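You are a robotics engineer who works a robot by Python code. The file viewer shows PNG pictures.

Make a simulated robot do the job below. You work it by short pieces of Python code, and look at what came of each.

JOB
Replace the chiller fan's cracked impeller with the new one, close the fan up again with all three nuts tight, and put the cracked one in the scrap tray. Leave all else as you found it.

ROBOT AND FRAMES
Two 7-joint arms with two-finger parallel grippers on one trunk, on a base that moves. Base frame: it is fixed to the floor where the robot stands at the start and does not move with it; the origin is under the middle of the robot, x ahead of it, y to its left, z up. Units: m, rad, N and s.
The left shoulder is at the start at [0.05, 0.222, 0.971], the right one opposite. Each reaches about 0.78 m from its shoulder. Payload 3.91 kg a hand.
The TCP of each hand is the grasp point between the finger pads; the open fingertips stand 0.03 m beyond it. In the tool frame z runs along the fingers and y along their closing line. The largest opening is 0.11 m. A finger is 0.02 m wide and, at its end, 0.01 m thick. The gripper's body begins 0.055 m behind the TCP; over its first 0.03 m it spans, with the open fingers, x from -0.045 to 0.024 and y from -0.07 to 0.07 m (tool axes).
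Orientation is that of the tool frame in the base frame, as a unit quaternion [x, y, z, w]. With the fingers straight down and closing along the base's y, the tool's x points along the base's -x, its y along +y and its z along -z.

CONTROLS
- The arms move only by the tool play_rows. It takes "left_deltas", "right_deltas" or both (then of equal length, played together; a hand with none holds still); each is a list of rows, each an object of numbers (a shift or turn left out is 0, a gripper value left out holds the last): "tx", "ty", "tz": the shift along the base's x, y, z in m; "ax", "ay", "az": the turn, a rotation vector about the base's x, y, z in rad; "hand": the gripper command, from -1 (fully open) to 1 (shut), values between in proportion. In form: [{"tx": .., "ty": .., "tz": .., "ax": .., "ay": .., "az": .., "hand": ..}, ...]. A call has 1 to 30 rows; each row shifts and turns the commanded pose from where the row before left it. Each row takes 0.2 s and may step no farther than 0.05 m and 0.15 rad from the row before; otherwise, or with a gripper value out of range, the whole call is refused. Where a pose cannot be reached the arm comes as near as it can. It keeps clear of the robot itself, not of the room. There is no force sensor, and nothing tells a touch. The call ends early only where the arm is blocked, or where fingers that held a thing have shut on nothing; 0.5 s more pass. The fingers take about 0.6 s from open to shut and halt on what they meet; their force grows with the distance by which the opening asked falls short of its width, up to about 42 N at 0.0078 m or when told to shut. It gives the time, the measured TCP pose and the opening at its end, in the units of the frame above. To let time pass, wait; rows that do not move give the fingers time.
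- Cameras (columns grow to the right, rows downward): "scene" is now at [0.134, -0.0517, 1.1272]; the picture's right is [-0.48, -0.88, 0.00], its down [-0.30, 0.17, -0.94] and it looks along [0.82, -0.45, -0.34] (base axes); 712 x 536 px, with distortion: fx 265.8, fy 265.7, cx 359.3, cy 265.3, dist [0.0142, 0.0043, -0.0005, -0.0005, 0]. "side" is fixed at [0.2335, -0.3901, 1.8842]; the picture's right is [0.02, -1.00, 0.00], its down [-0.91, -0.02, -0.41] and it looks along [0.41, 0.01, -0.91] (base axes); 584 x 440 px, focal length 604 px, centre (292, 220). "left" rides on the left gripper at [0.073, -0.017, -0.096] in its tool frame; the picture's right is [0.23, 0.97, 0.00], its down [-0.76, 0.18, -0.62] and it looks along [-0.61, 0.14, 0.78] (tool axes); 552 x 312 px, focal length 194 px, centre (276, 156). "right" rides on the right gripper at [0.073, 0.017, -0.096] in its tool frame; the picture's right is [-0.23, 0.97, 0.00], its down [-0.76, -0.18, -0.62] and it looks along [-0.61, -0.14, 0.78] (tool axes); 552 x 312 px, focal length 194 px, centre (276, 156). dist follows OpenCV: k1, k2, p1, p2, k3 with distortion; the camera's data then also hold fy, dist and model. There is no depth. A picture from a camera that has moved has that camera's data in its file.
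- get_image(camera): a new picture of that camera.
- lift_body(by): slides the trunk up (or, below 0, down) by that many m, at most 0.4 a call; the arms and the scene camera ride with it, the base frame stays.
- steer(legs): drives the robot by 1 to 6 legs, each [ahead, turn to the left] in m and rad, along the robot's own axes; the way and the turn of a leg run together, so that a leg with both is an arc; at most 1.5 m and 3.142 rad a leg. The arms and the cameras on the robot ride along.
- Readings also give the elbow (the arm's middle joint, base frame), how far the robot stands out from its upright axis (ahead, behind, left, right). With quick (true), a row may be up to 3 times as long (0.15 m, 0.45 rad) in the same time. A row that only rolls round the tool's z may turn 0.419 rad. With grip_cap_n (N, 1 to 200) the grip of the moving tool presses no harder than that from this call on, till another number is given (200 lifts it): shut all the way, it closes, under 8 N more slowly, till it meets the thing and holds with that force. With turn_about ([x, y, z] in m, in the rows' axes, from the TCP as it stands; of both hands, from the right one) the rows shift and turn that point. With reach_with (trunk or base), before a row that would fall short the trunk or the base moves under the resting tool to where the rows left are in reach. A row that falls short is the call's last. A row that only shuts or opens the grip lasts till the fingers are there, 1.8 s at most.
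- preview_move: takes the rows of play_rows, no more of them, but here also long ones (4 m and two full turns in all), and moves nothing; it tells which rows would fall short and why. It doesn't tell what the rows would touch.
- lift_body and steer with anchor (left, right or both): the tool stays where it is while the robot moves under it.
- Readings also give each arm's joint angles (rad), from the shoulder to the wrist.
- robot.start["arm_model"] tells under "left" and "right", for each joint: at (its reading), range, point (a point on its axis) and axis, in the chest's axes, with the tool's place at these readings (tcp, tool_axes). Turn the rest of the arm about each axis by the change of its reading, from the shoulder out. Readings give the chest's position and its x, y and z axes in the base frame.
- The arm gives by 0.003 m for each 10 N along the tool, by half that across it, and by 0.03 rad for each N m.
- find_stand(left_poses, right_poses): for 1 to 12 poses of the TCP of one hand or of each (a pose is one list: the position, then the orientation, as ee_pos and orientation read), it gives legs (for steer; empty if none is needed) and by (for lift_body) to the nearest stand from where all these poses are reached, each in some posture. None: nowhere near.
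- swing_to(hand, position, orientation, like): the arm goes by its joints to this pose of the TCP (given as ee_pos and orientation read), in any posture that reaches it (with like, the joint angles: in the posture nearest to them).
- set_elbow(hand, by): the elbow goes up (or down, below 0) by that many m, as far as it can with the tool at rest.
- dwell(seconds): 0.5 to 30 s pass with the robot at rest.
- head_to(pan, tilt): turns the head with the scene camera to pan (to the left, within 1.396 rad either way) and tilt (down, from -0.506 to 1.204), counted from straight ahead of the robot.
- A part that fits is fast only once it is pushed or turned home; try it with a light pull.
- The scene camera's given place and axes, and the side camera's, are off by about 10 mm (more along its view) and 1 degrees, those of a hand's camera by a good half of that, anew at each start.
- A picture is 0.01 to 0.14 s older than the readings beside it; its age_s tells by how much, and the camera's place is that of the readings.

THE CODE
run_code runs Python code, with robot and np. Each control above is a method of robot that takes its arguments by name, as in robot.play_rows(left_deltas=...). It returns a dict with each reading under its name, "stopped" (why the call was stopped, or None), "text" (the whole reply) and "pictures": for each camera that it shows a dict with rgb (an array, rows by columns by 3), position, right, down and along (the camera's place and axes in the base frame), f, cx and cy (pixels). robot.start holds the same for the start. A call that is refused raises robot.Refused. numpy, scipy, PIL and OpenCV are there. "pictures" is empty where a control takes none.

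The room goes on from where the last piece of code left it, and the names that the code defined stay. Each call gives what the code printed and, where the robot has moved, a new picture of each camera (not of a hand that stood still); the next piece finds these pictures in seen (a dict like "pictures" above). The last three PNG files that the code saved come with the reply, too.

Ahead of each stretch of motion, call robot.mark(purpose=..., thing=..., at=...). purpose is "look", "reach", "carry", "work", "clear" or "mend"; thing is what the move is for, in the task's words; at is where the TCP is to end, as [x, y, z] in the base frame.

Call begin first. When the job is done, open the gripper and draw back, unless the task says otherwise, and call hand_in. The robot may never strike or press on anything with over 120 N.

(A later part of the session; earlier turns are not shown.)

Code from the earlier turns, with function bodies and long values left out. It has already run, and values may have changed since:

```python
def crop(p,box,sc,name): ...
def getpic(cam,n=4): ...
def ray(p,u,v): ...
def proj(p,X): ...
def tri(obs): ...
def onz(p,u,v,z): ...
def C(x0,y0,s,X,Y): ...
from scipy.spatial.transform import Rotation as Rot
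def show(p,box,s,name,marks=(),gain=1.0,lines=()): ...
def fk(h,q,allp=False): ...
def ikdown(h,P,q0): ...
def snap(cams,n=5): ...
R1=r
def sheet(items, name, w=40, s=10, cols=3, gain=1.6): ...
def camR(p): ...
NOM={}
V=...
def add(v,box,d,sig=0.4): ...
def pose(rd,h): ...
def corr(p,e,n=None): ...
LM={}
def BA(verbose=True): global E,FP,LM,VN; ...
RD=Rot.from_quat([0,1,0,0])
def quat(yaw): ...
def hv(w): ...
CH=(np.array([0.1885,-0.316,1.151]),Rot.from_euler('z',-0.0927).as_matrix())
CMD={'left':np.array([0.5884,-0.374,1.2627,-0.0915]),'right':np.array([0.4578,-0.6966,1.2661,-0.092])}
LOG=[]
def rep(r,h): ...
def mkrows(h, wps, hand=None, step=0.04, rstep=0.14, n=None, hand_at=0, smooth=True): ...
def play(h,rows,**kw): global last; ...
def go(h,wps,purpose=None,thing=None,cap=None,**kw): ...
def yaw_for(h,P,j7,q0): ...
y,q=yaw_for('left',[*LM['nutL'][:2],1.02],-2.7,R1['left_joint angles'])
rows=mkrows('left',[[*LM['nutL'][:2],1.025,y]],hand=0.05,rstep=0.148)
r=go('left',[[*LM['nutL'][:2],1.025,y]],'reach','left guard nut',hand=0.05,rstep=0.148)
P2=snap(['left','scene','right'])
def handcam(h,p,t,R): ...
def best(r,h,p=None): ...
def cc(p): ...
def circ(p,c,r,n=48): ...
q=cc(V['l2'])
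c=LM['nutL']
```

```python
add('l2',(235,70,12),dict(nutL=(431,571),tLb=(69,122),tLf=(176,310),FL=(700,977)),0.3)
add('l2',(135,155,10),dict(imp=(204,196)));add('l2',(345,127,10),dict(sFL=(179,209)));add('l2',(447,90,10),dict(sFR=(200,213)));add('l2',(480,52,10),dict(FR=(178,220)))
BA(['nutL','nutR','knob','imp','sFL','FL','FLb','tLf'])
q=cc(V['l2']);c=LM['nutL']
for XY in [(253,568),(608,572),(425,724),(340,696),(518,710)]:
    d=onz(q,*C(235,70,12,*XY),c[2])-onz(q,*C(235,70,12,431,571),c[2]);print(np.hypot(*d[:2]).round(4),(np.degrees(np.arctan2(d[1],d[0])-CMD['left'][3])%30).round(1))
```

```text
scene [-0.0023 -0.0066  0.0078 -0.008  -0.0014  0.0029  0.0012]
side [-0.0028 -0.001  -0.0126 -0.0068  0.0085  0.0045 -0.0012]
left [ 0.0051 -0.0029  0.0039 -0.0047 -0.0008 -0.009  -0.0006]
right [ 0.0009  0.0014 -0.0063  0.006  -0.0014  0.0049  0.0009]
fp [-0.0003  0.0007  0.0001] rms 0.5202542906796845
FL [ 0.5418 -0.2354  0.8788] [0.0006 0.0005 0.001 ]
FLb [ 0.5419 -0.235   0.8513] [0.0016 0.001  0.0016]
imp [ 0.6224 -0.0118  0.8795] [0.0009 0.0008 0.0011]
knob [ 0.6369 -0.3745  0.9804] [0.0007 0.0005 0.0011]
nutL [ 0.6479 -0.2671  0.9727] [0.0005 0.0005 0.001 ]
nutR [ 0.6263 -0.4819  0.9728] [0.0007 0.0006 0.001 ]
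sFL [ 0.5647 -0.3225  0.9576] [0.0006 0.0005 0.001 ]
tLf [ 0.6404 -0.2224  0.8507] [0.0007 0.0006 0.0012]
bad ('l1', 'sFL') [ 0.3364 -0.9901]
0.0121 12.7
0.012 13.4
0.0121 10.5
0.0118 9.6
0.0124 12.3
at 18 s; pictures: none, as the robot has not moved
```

```python
NL=np.array([0.6481,-0.2671]);yL=CMD['left'][3]-0.055
r=go('left',[[*NL,0.9937,yL]],'reach','left guard nut',step=0.015)
r=play('left',[{'hand':1.0}],grip_cap_n=35)
def look(h,name='a.png',box=(200,85,352,205),s=7,gain=2.0,n=4):
    p=snap([h],n)[h];p=handcam(h,p,*best(last,h,p));show(p,box,s,name,gain=gain);return p
pg=look('left')
show(snap(['scene'])['scene'],(255,200,345,300),8,'b.png',gain=1.6)
```

```text
left t=19.0 cmd [ 0.6481 -0.2671  0.9937 -3.996 ] d(mm) [-0.3 -0.5 -1.2] fk [-0.6  0.3 -0.9] drot [0.003 0.003 0.001] w 0.0498 q [1.599, 0.497, -1.501, 1.66, 1.602, -1.655, -2.738] chest [0.1892, -0.3164, 1.1499]  
left t=19.9 cmd [ 0.6481 -0.2671  0.9937 -3.996 ] d(mm) [-0.6 -0.8 -1.4] fk [-1.4 -0.3 -0.3] drot [0.002 0.004 0.001] w 0.0237 q [1.599, 0.497, -1.499, 1.662, 1.604, -1.655, -2.738] chest [0.1891, -0.3165, 1.1499]
at 20 s; pictures: scene, left, side, a.png, b.png
```

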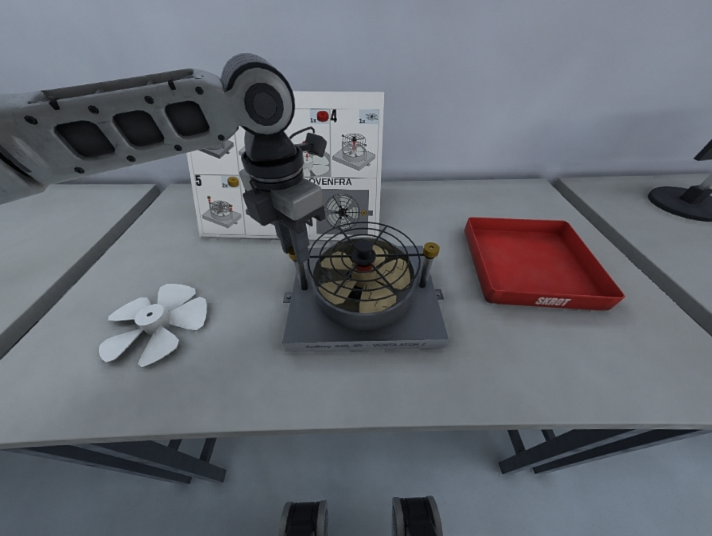

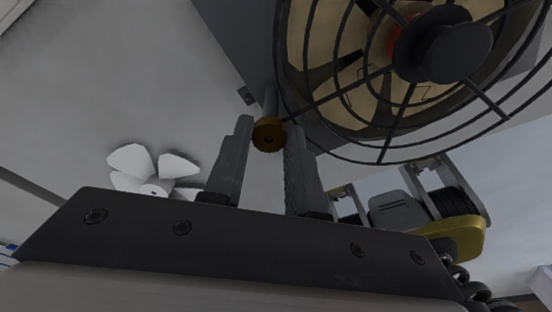

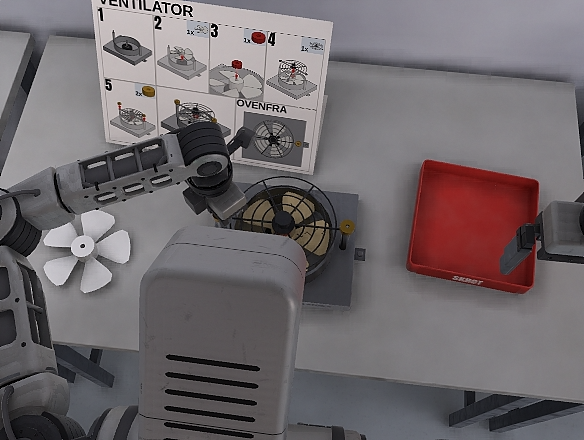

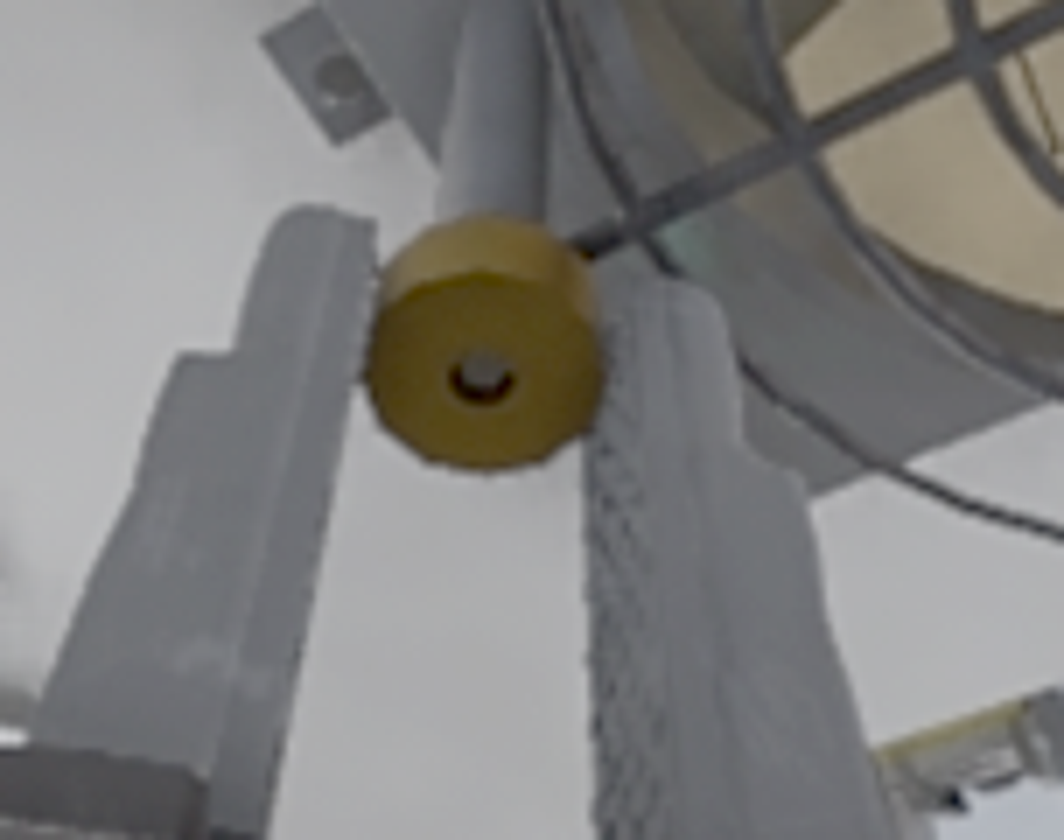

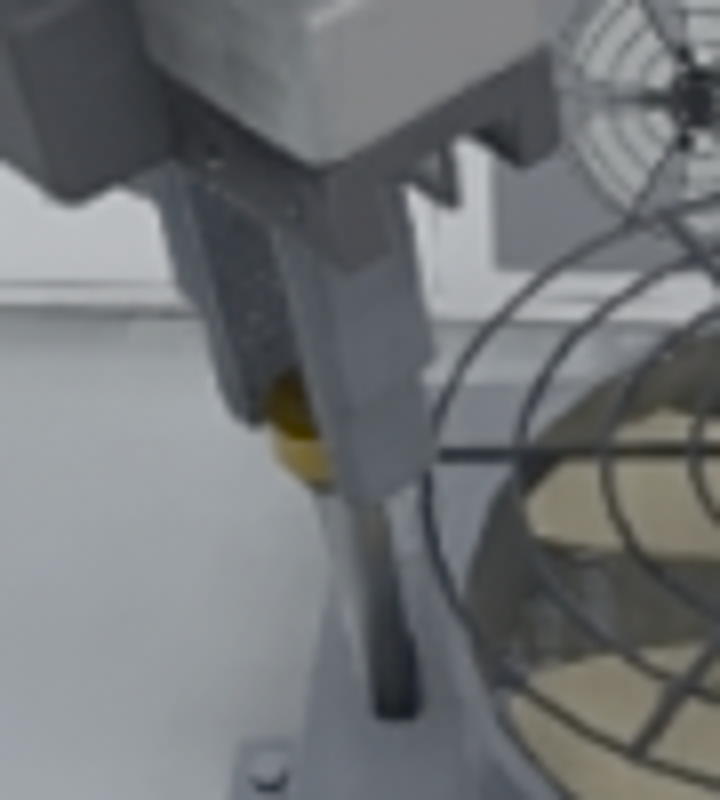

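```python
def roll(h,ang,dz=0,hand=None,step=0.4,**kw):
    n=int(np.ceil(abs(ang)/step))+1
    w=np.ones(n);w[0]=w[-1]=.5;w/=w.sum()
    rows=[dict(az=float(ang*x),**({'tz':float(dz*x)} if dz else {}),**({'hand':hv(hand)} if hand is not None else {})) for x in w]
    return rows
robot.mark(purpose='work',thing='left guard nut',at=[*map(float,NL),0.995])
try:
    r=play('left',roll('left',2.8,0.001))
except robot.Refused as e:
    print('refused',e); r=play('left',roll('left',2.8))
pg2=look('left')
show(snap(['scene'])['scene'],(255,200,345,300),8,'b.png',gain=1.6)
```

```text
left t=21.9 cmd [ 0.6481 -0.2671  0.9947 -1.196 ] d(mm) [ 0.4 -1.1 -0.5] fk [-0.6  0.4 -0.1] drot [0.    0.    0.001] w 0.0236 q [1.623, 0.503, -1.536, 1.665, 1.621, -1.623, 0.061] chest [0.1891, -0.3152, 1.1528]
at 22 s; pictures: scene, left, side, a.png, b.png
```

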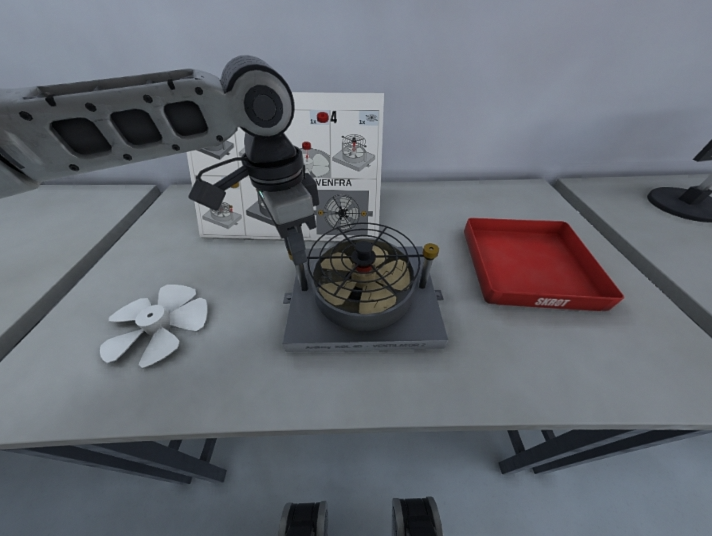

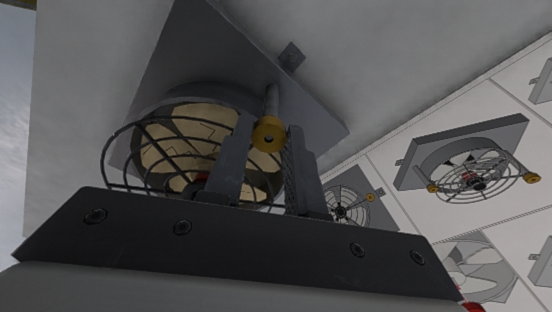

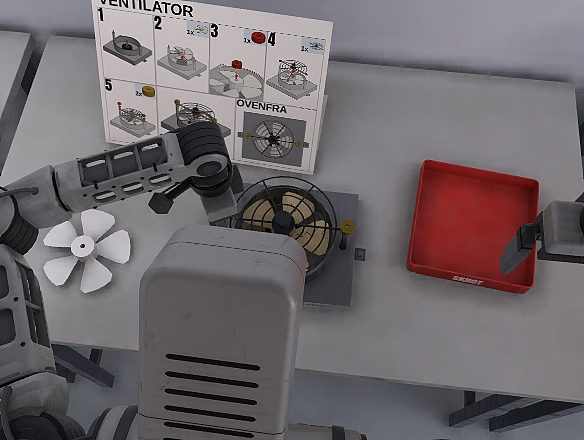

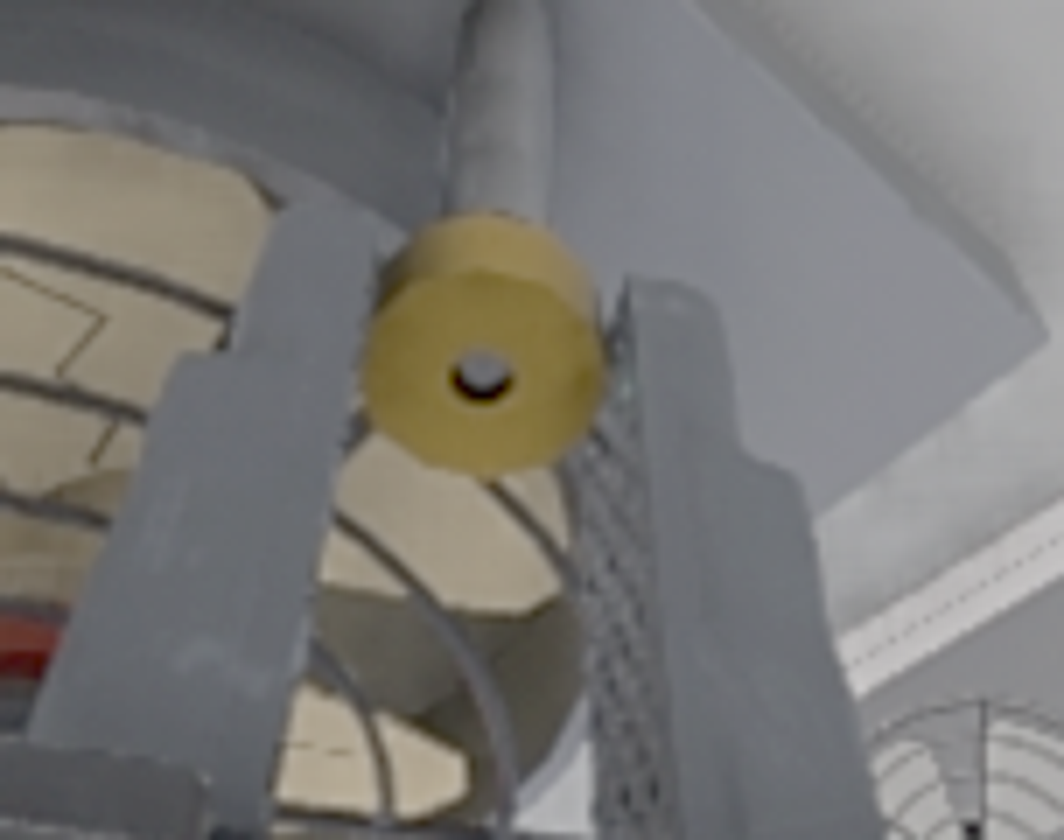

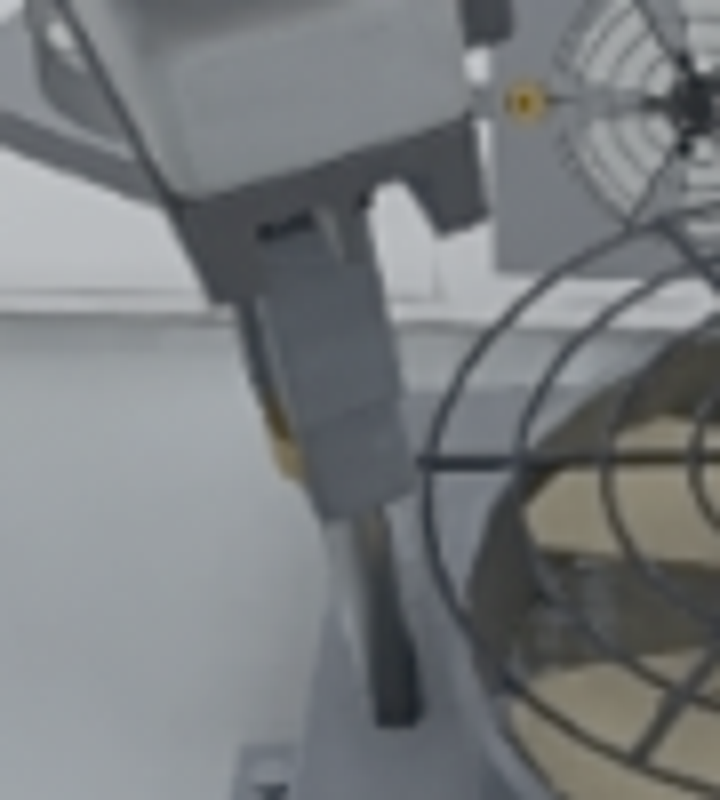

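```python
robot.mark(purpose='work',thing='left guard nut',at=[*map(float,NL),0.999])
r=play('left',roll('left',2.8,0.0015)+[{'tz':0.003}])
pg3=look('left')
show(snap(['scene'])['scene'],(255,200,345,300),8,'b.png',gain=1.6)
```

```text
left t=23.9 cmd [ 0.6481 -0.2671  0.9992  1.604 ] d(mm) [ 0.3 -0.7 -4.6] fk [-1.3  0.8 -4.4] drot [0.003 0.    0.001] w 0.0236 q [1.681, 0.503, -1.602, 1.665, 1.669, -1.583, 2.862] chest [0.1901, -0.3155, 1.15]
at 24 s; pictures: scene, left, side, a.png, b.png
```

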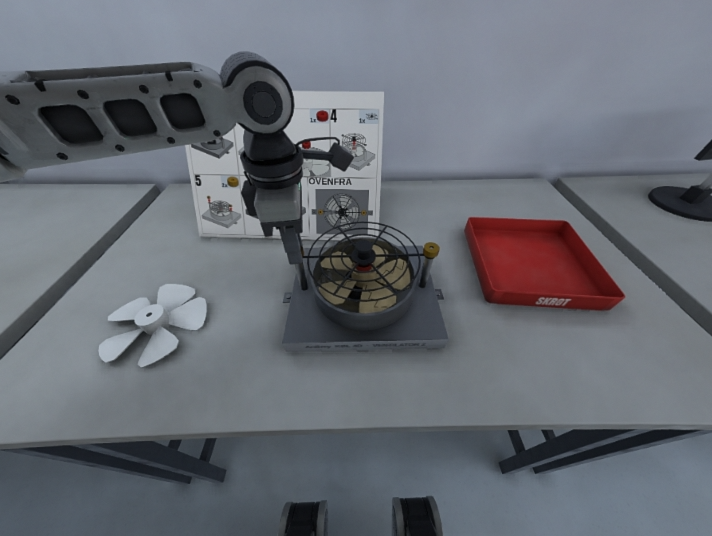

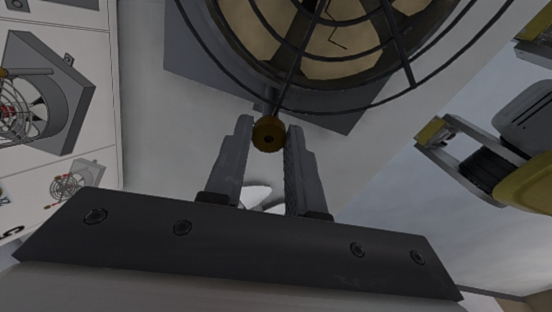

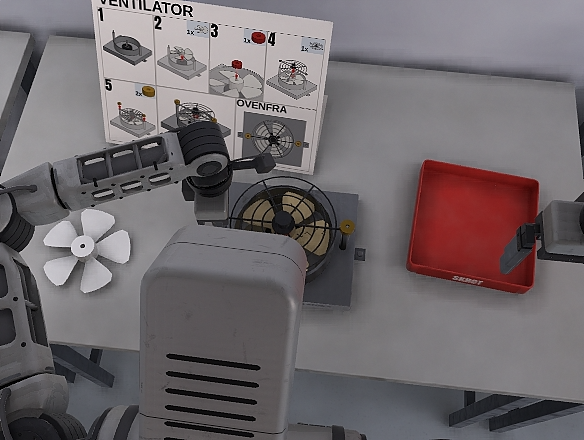

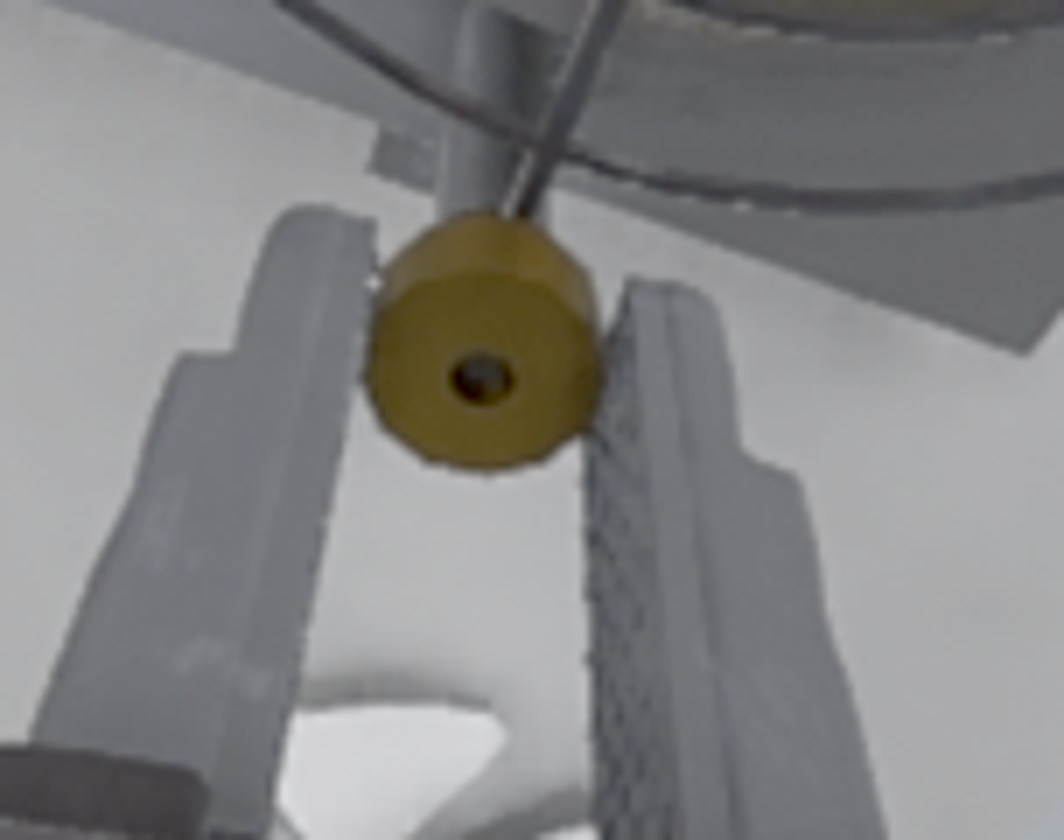

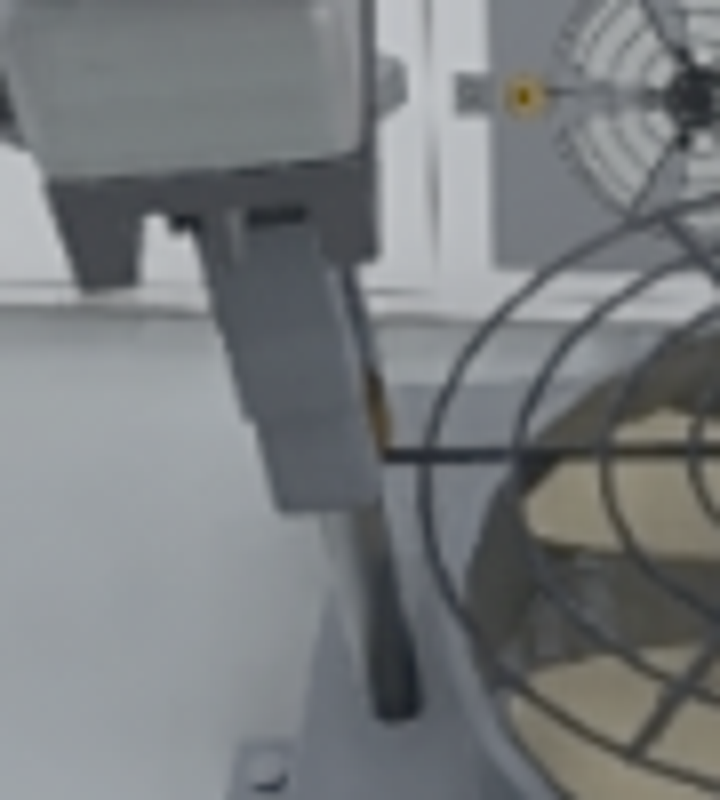

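```python
ST=np.radians(330)
robot.mark(purpose='work',thing='left guard nut',at=[*map(float,NL),1.0])
r=play('left',[{'tz':-0.0037,'hand':hv(0.036)},{'hand':hv(0.036)}]+roll('left',-ST))
r=play('left',[{'hand':1.0}]+roll('left',ST,0.0025)+[{'tz':0.002}])
pg4=look('left')
```

```text
left t=27.8 cmd [ 0.6481 -0.2671  0.9955 -4.1556] d(mm) [-0.5  0.5 -0.5] fk [-0.9  0.4 -0.2] drot [ 0.003  0.001 -0.004] w 0.0355 q [1.604, 0.497, -1.503, 1.66, 1.607, -1.656, -2.901] chest [0.1885, -0.3169, 1.151]  
left t=32.1 cmd [ 0.6481 -0.2671  1.      1.604 ] d(mm) [-0.1  0.  -2.6] fk [-1.2  0.7 -3.3] drot [ 0.003  0.    -0.005] w 0.0231 q [1.679, 0.501, -1.597, 1.663, 1.667, -1.59, 2.855] chest [0.189, -0.3169, 1.1511]
at 32 s; pictures: scene, side, a.png
```

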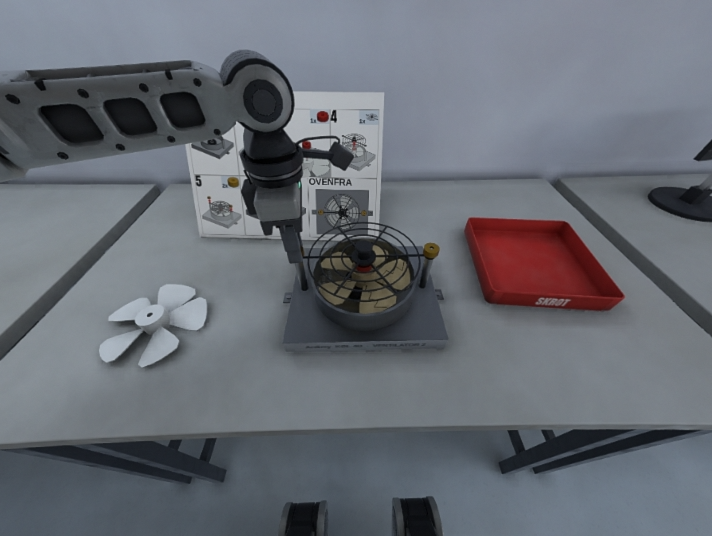

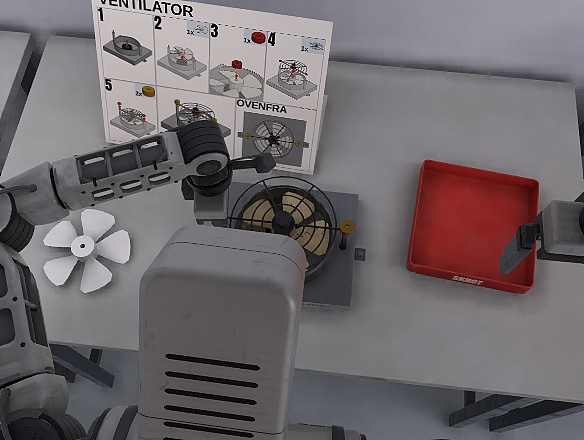

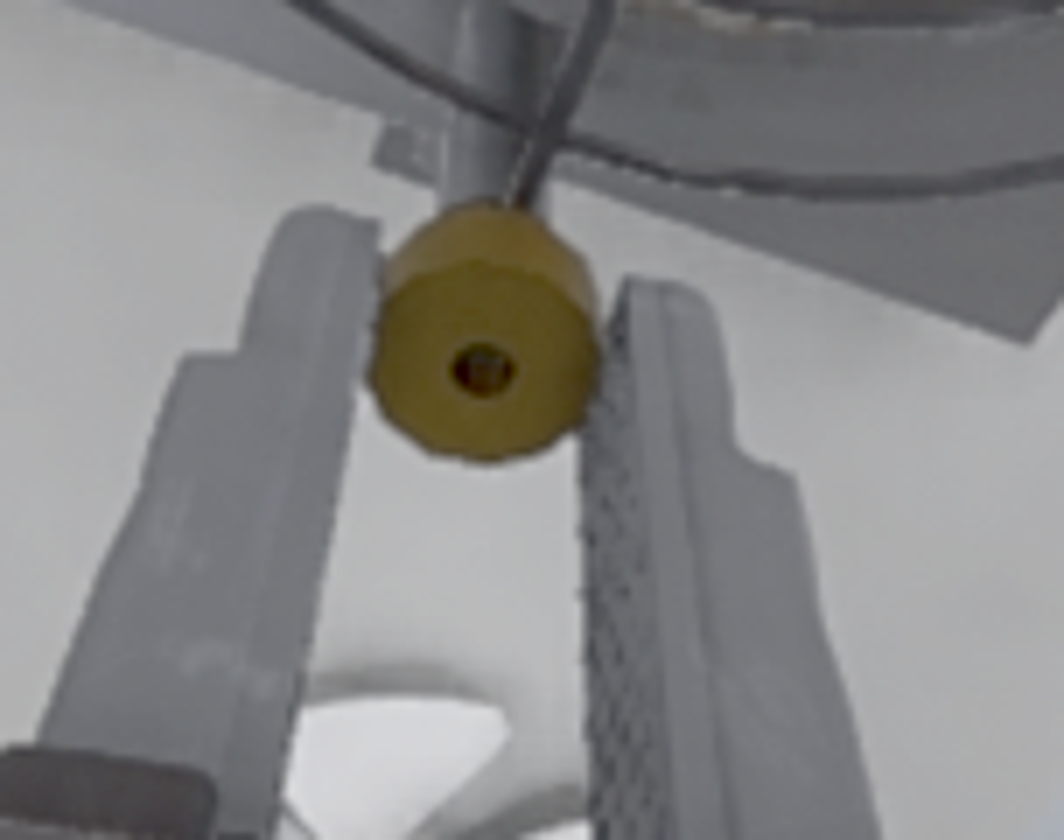

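```python
robot.mark(purpose='work',thing='left guard nut',at=[*map(float,NL),1.002])
r=play('left',[{'tz':-0.003,'hand':hv(0.036)},{'hand':hv(0.036)}]+roll('left',-ST))
r=play('left',[{'hand':1.0}]+roll('left',ST,0.0025)+[{'tz':0.002}])
pg5=look('left')
```

```text
left t=36.1 cmd [ 0.6481 -0.2671  0.997  -4.1556] d(mm) [-0.5  1.2  1.3] fk [-0.9  1.1 -0.4] drot [-0.001  0.003 -0.004] w 0.0358 q [1.587, 0.501, -1.48, 1.662, 1.597, -1.667, -2.904] chest [0.1896, -0.3165, 1.1521]  
left t=40.3 cmd [ 0.6481 -0.2671  1.0015  1.604 ] d(mm) [ 0.9  1.1 -2.9] fk [-1.6  0.2 -3.1] drot [-0.001  0.001 -0.002] w 0.0222 q [1.693, 0.501, -1.609, 1.663, 1.681, -1.581, 2.855] chest [0.1903, -0.3172, 1.1509]
at 40 s; pictures: scene, side, a.png
```

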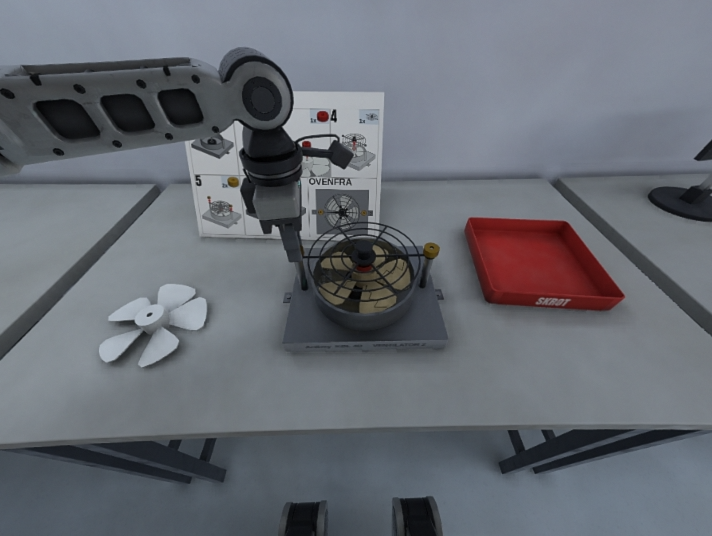

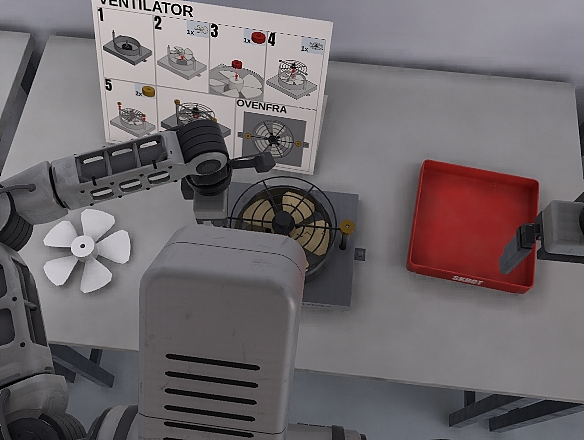

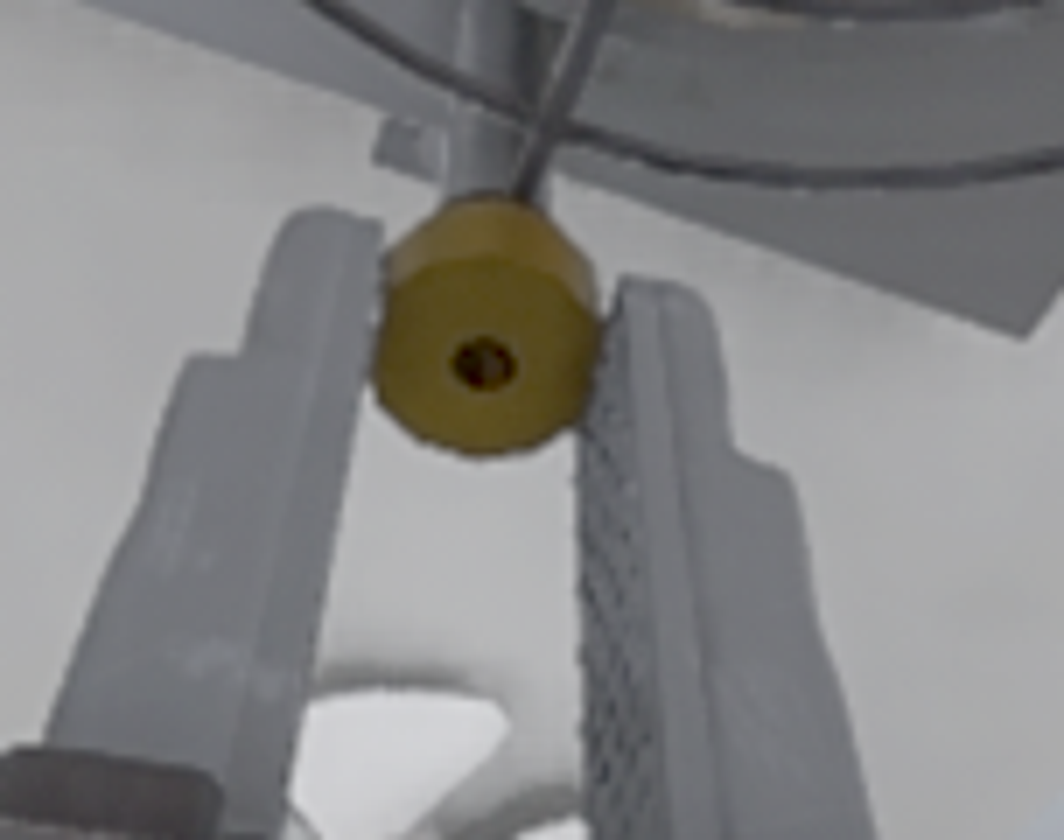

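```python
robot.mark(purpose='work',thing='left guard nut',at=[*map(float,NL),1.0])
r=play('left',[{'tz':-0.003,'hand':hv(0.036)},{'tz':-0.0028}]+roll('left',-ST))
pa=look('left','b.png');sa=snap(['scene'])['scene'];show(sa,(255,200,345,300),8,'c.png',gain=1.6)
r=play('left',[{'hand':1.0}]+roll('left',ST,0.002)+[{'tz':0.002}])
pg6=look('left')
```

```text
left t=44.3 cmd [ 0.6481 -0.2671  0.9957 -4.1556] d(mm) [ 1.   0.8 -0.1] fk [-1.2  0.8  0.7] drot [ 0.002  0.003 -0.003] w 0.0364 q [1.593, 0.499, -1.491, 1.662, 1.6, -1.662, -2.902] chest [0.1891, -0.317, 1.1528]  
left t=48.6 cmd [ 0.6481 -0.2671  0.9997  1.604 ] d(mm) [-0.3  1.3 -3.6] fk [-0.9  0.9 -2.5] drot [0.001 0.001 0.001] w 0.0236 q [1.698, 0.501, -1.618, 1.663, 1.681, -1.576, 2.857] chest [0.1906, -0.3161, 1.1505]
at 49 s; pictures: scene, side, b.png, c.png, a.png
```

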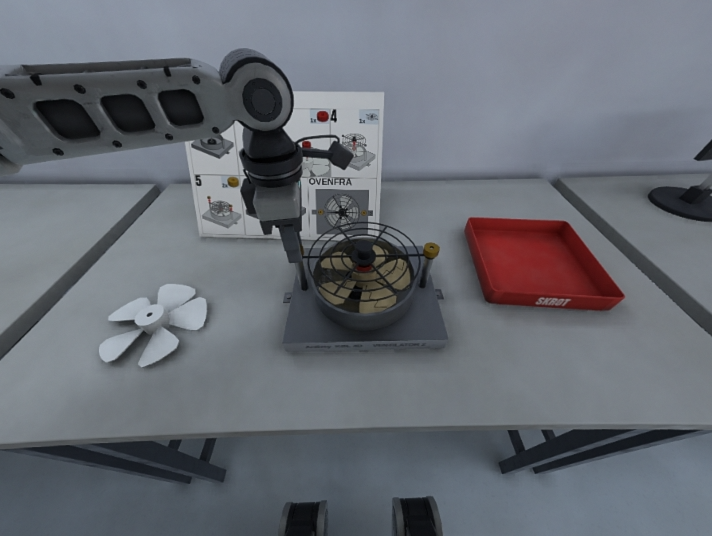

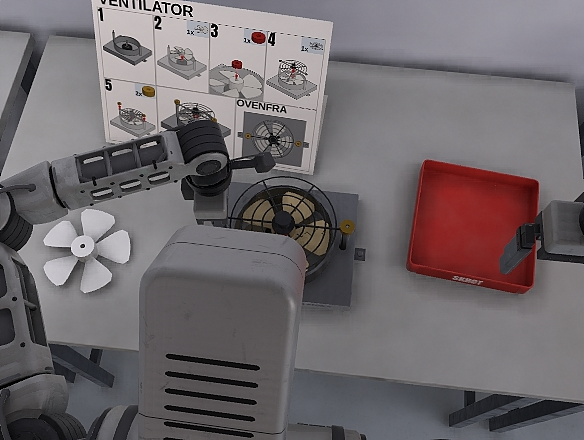

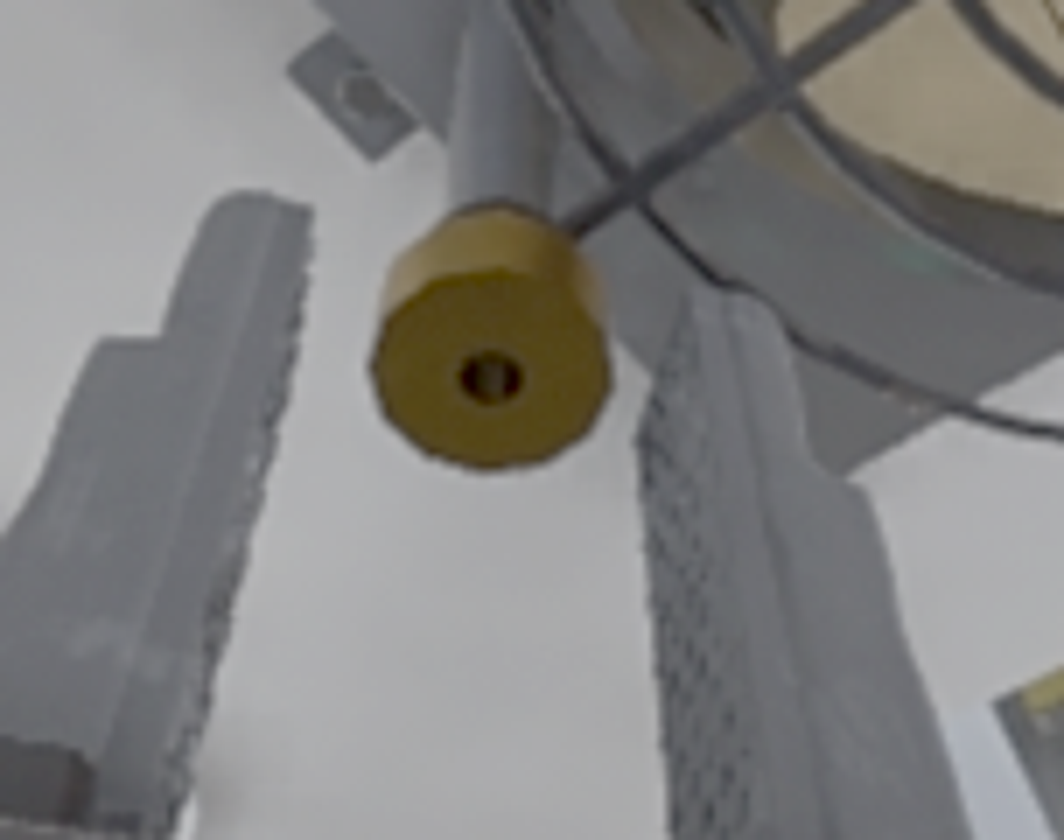

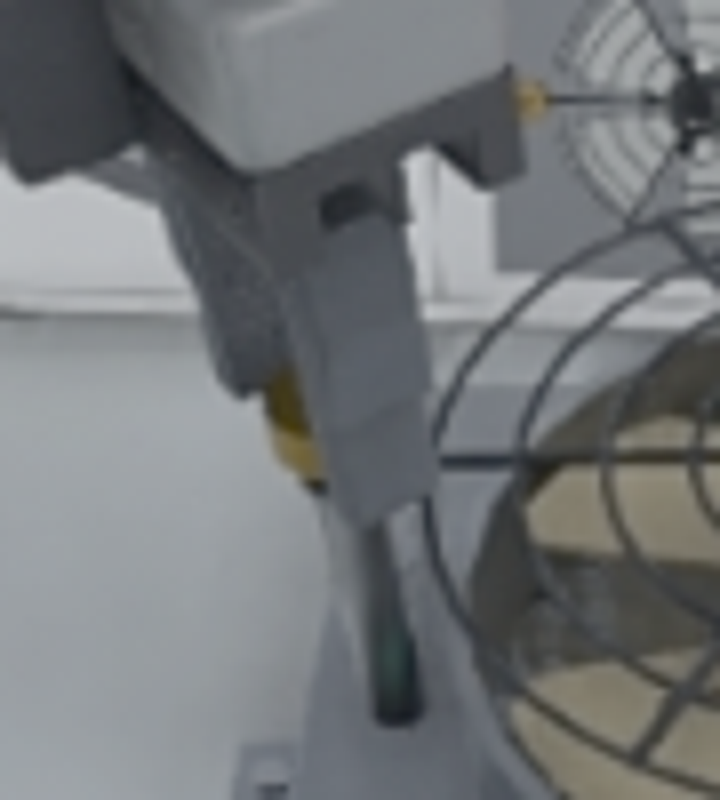

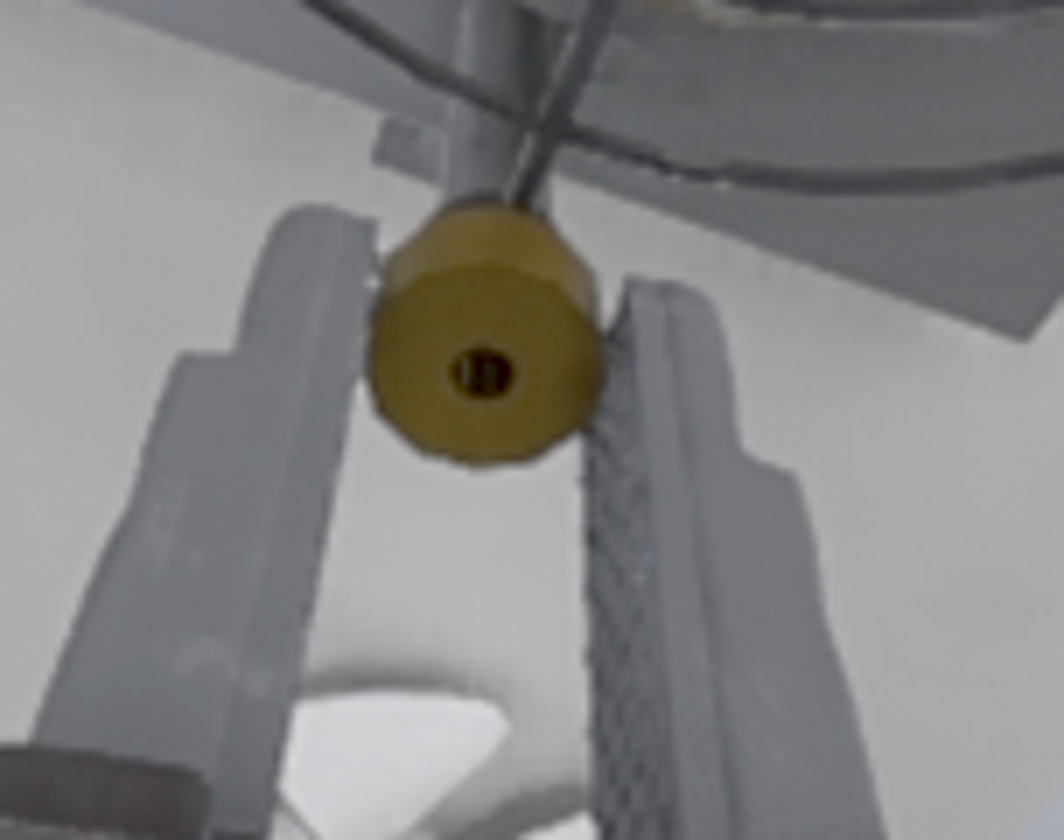

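```python
def dzm(h,p=None):
    if p is None: p=robot.get_image(camera=h)['pictures'][h]
    return (best(last,h,p)[0]-CMD[h][:3])*1e3
def hole(p,box=(258,128,280,150)):
    a=p['rgb'][box[1]:box[3],box[0]:box[2]].astype(float)[...,0]
    m=np.clip(np.median(a)*0.75-a,0,None);yy,xx=np.mgrid[box[1]:box[3],box[0]:box[2]]+.5
    return np.array([(m*xx).sum(),(m*yy).sum()])/m.sum()
nL=4;ims=[]
for k in range(3):
    robot.mark(purpose='work',thing='left guard nut',at=[*map(float,NL),float(CMD['left'][2]+.001)])
    ex={'tx':-0.0002,'ty':-0.0004} if k==0 else {}
    r=play('left',[{'tz':-0.0031,'hand':hv(0.036)},{'hand':hv(0.036),**ex}]+roll('left',-ST))
    r=play('left',[{'hand':1.0}]+roll('left',ST,0.002)+[{'tz':0.002}]);nL+=1
    p=look('left',None);d=dzm('left');print(nL,d,hole(p));ims.append((p,235,95))
    if d[2]>-1.9:break
sheet(ims,'a.png',w=70,s=6,gain=2)
```

```text
left t=52.7 cmd [ 0.6479 -0.2675  0.9966 -4.1556] d(mm) [-0.3  1.4 -0.4] fk [-1.2  0.9 -0.2] drot [ 0.001  0.002 -0.003] w 0.0357 q [1.59, 0.499, -1.491, 1.662, 1.599, -1.66, -2.901] chest [0.1889, -0.3147, 1.154]  
left t=57.0 cmd [ 0.6479 -0.2675  1.0006  1.604 ] d(mm) [1.  1.2 0.1] fk [-1.   0.7 -0.2] drot [-0.003  0.003  0.001] w 0.0237 q [1.705, 0.501, -1.618, 1.66, 1.693, -1.576, 2.852] chest [0.188, -0.3162, 1.1507]  
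5 [ 0.2177  0.688  -0.46  ] [269.4376 138.8383]
at 57 s; pictures: scene, left, side, a.png
```

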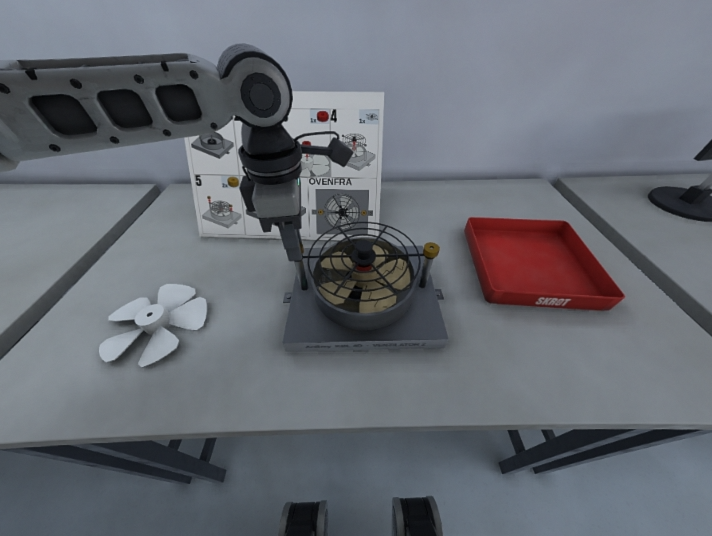

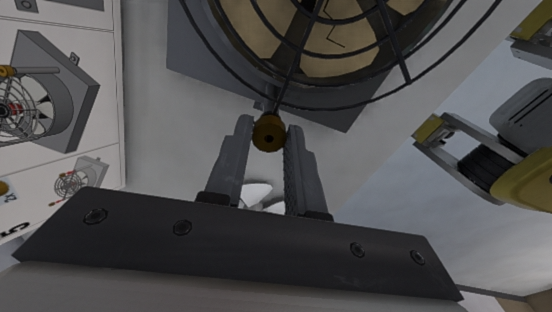

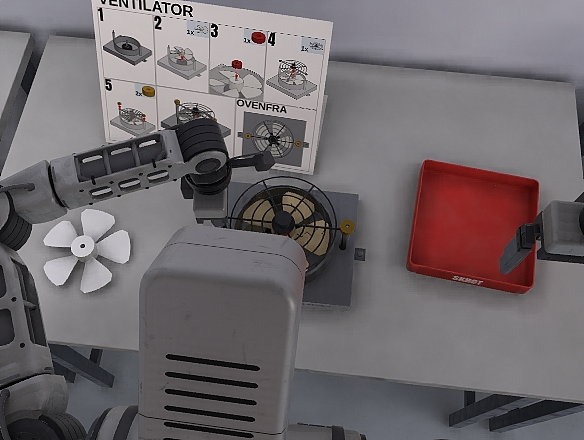

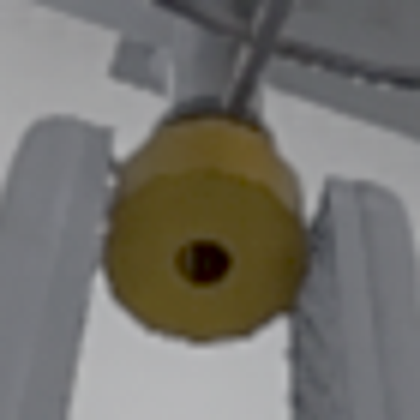

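```python
PKL=np.array([0.53,-0.14])
yp,q=yaw_for('left',[*PKL,0.88],2.8,last['left_joint angles']);print(yp,q)
yp=min(yp,1.604)
robot.mark(purpose='carry',thing='left guard nut',at=[*map(float,PKL),0.88])
rows=[{'tz':0.006},{'tz':0.012}]
CMD['left'][2]+=0.018
rows+=mkrows('left',[[NL[0]-0.012,NL[1]+0.014,1.03,1.604],[PKL[0]+0.035,PKL[1]-0.035,1.01,yp],[*PKL,0.95,yp],[*PKL,0.892,yp]],step=0.035)
CMD['left'][2]-=0.018
rows+=[{'tz':-0.007},{'tz':-0.004}]
r=play('left',rows)
p=look('left');print(dzm('left'),hole(p))
P3=snap(['scene','right','side'])
sheet([(P3['scene'],270,230),(P3['right'],475,55),(P3['scene'],185,330)],'b.png',w=56,s=8)
```

```text
1.450497398172381 [ 1.5047  1.0322 -1.8195  2.2609  1.3465 -1.359   2.8   ]
left t=59.9 cmd [ 0.53   -0.14    0.881   1.4505] d(mm) [-0.1  0.2  3.3] fk [-0.6  0.6  2.3] drot [ 0.001 -0.004  0.004] w 0.0237 q [1.461, 1.042, -1.759, 2.269, 1.34, -1.393, 2.8] chest [0.1875, -0.3163, 1.151]  
[-0.1366  0.2209  2.6007] [268.9637 138.7311]
at 60 s; pictures: scene, left, side, a.png, b.png
```

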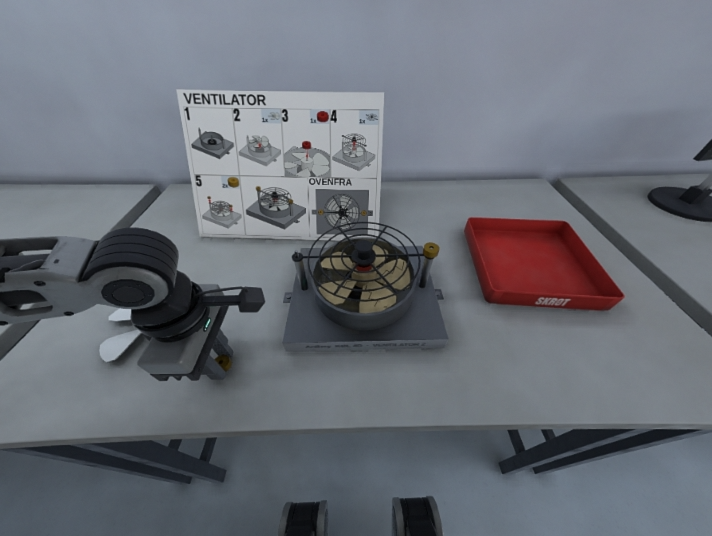

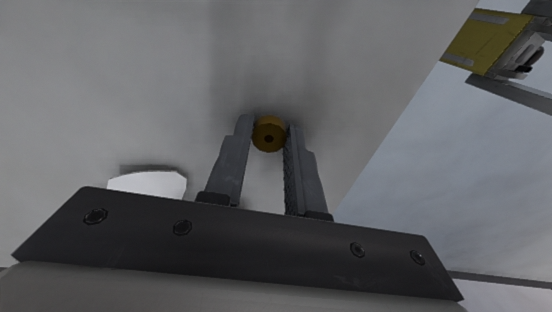

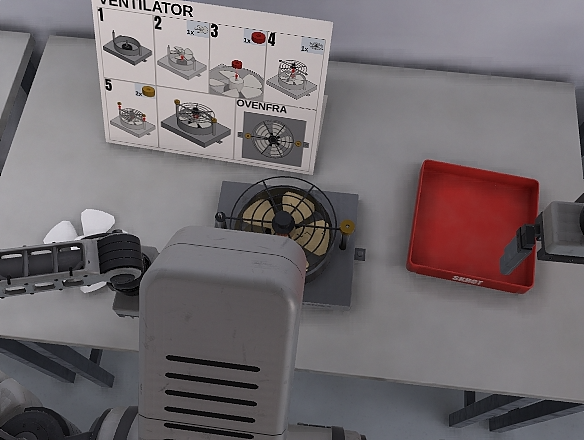

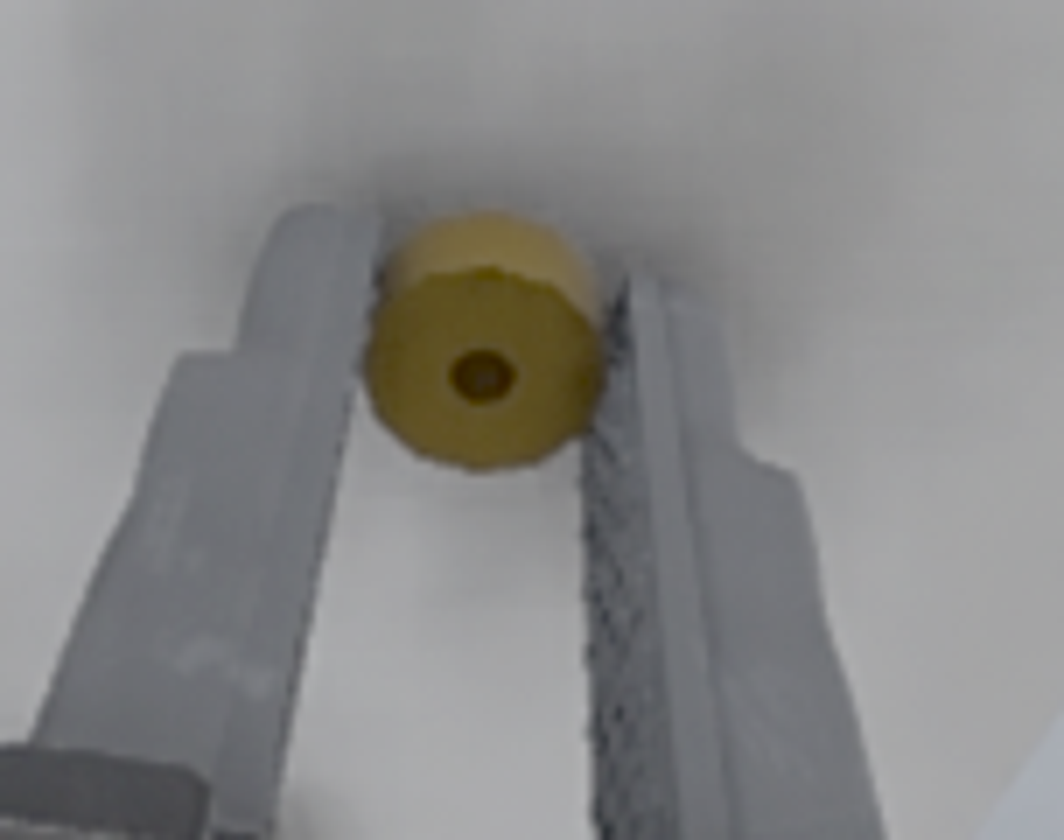

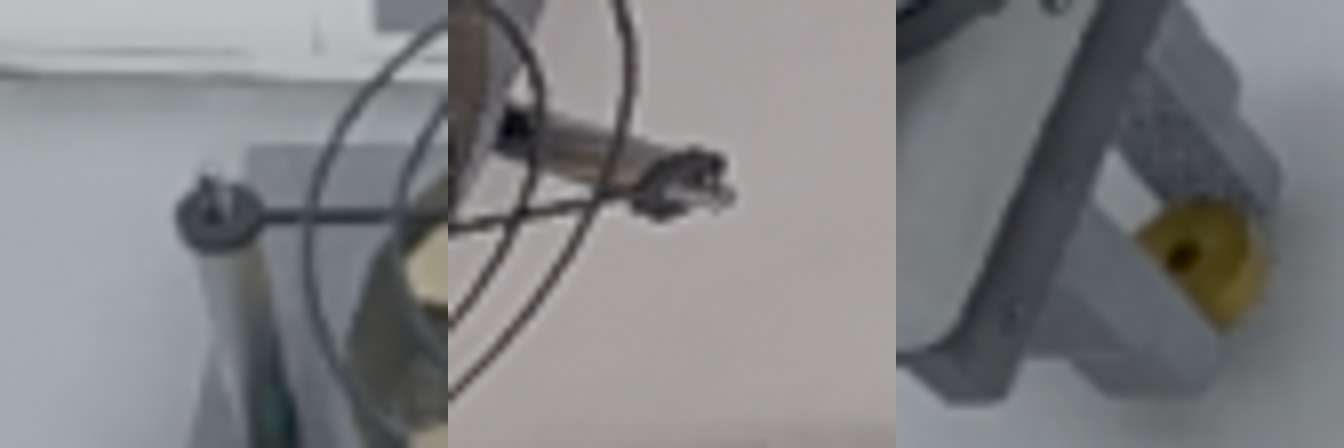

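```python
PKL_yaw=float(CMD['left'][3])
def seq(h,pre,wps,post=(),**kw):
    d=np.array([[x.get(k,0) for k in('tx','ty','tz','az')] for x in pre]).sum(0) if pre else np.zeros(4)
    CMD[h]=CMD[h]+d;rows=list(pre)+mkrows(h,wps,**kw);CMD[h]=CMD[h]-d
    return rows+list(post)
robot.mark(purpose='clear',thing='left guard nut',at=[0.57,-0.13,1.06])
r=play('left',seq('left',[{'tz':0.003,'hand':hv(0.045)},{'tz':0.0},{'tz':0.008},{'tz':0.02}],[[0.57,-0.13,1.06,-1.25]],rstep=0.148))
NR=LM['nutR'][:2].copy()
yR,qR=yaw_for('right',[*NR,1.07],2.7,[1.72,0.56,-1.55,1.68,-1.45,1.65,0]);print(yR,qR)
robot.mark(purpose='reach',thing='right guard nut',at=[*map(float,NR),1.07])
r=robot.swing_to(hand='right',position=[*map(float,NR),1.07],orientation=quat(yR),like=[float(x) for x in qR])
CMD['right']=np.array([*NR,1.07,yR]);last=r;rep(r,'right');print(r['text'])
```

```text
left t=65.2 cmd [ 0.57 -0.13  1.06 -1.25] d(mm) [ 0.5 -0.5  0.4] fk [0.  0.8 1.4] drot [ 0.002 -0.001  0.003] w 0.0445 q [1.805, 1.018, -1.485, 2.094, 1.822, -1.752, -0.049] chest [0.1893, -0.3164, 1.1522]  
-4.8395291515644585 [ 1.7899  0.5761 -1.5081  1.6484 -1.3712  1.7361  2.7   ]
right t=71.7 cmd [ 0.6263 -0.4819  1.07   -4.8395] d(mm) [-1.1  1.4  0.5] fk [-0.6  0.2  0.6] drot [-0.006  0.    -0.   ] w 0.1101 q [1.782, 0.576, -1.499, 1.651, -1.377, 1.742, 2.705] chest [0.1892, -0.3163, 1.1522]  
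time: 71.7
left_ee_pos: [0.5702, -0.1305, 1.0602]
left_orientation: [0.584, 0.812, 0.001, 0.0]
left_width: 0.0445
left_joint angles: [1.805, 1.016, -1.485, 2.096, 1.822, -1.754, -0.047]
left_elbow: [0.4507, 0.1247, 1.1935]
right_ee_pos: [0.6252, -0.4805, 1.0705]
right_orientation: [-0.661, 0.751, -0.002, -0.002]
right_width: 0.1101
right_joint angles: [1.782, 0.576, -1.499, 1.651, -1.377, 1.742, 2.705]
right_elbow: [0.4577, -0.7092, 1.2063]
trunk travel left (down, up): [-0.393, 0.09]
robot x, y, heading: [0.1911, -0.3143, -0.094]
stands out: [0.521, 0.293, 0.527, 0.429]
chest position: [0.1892, -0.3163, 1.1522]
chest axes: [[0.9957, -0.0926, 0.0001], [0.0926, 0.9957, -0.0002], [-0.0001, 0.0002, 1.0]]
head pan, tilt: [-0.03, 0.799]
at 72 s; pictures: scene, right, left, side
```

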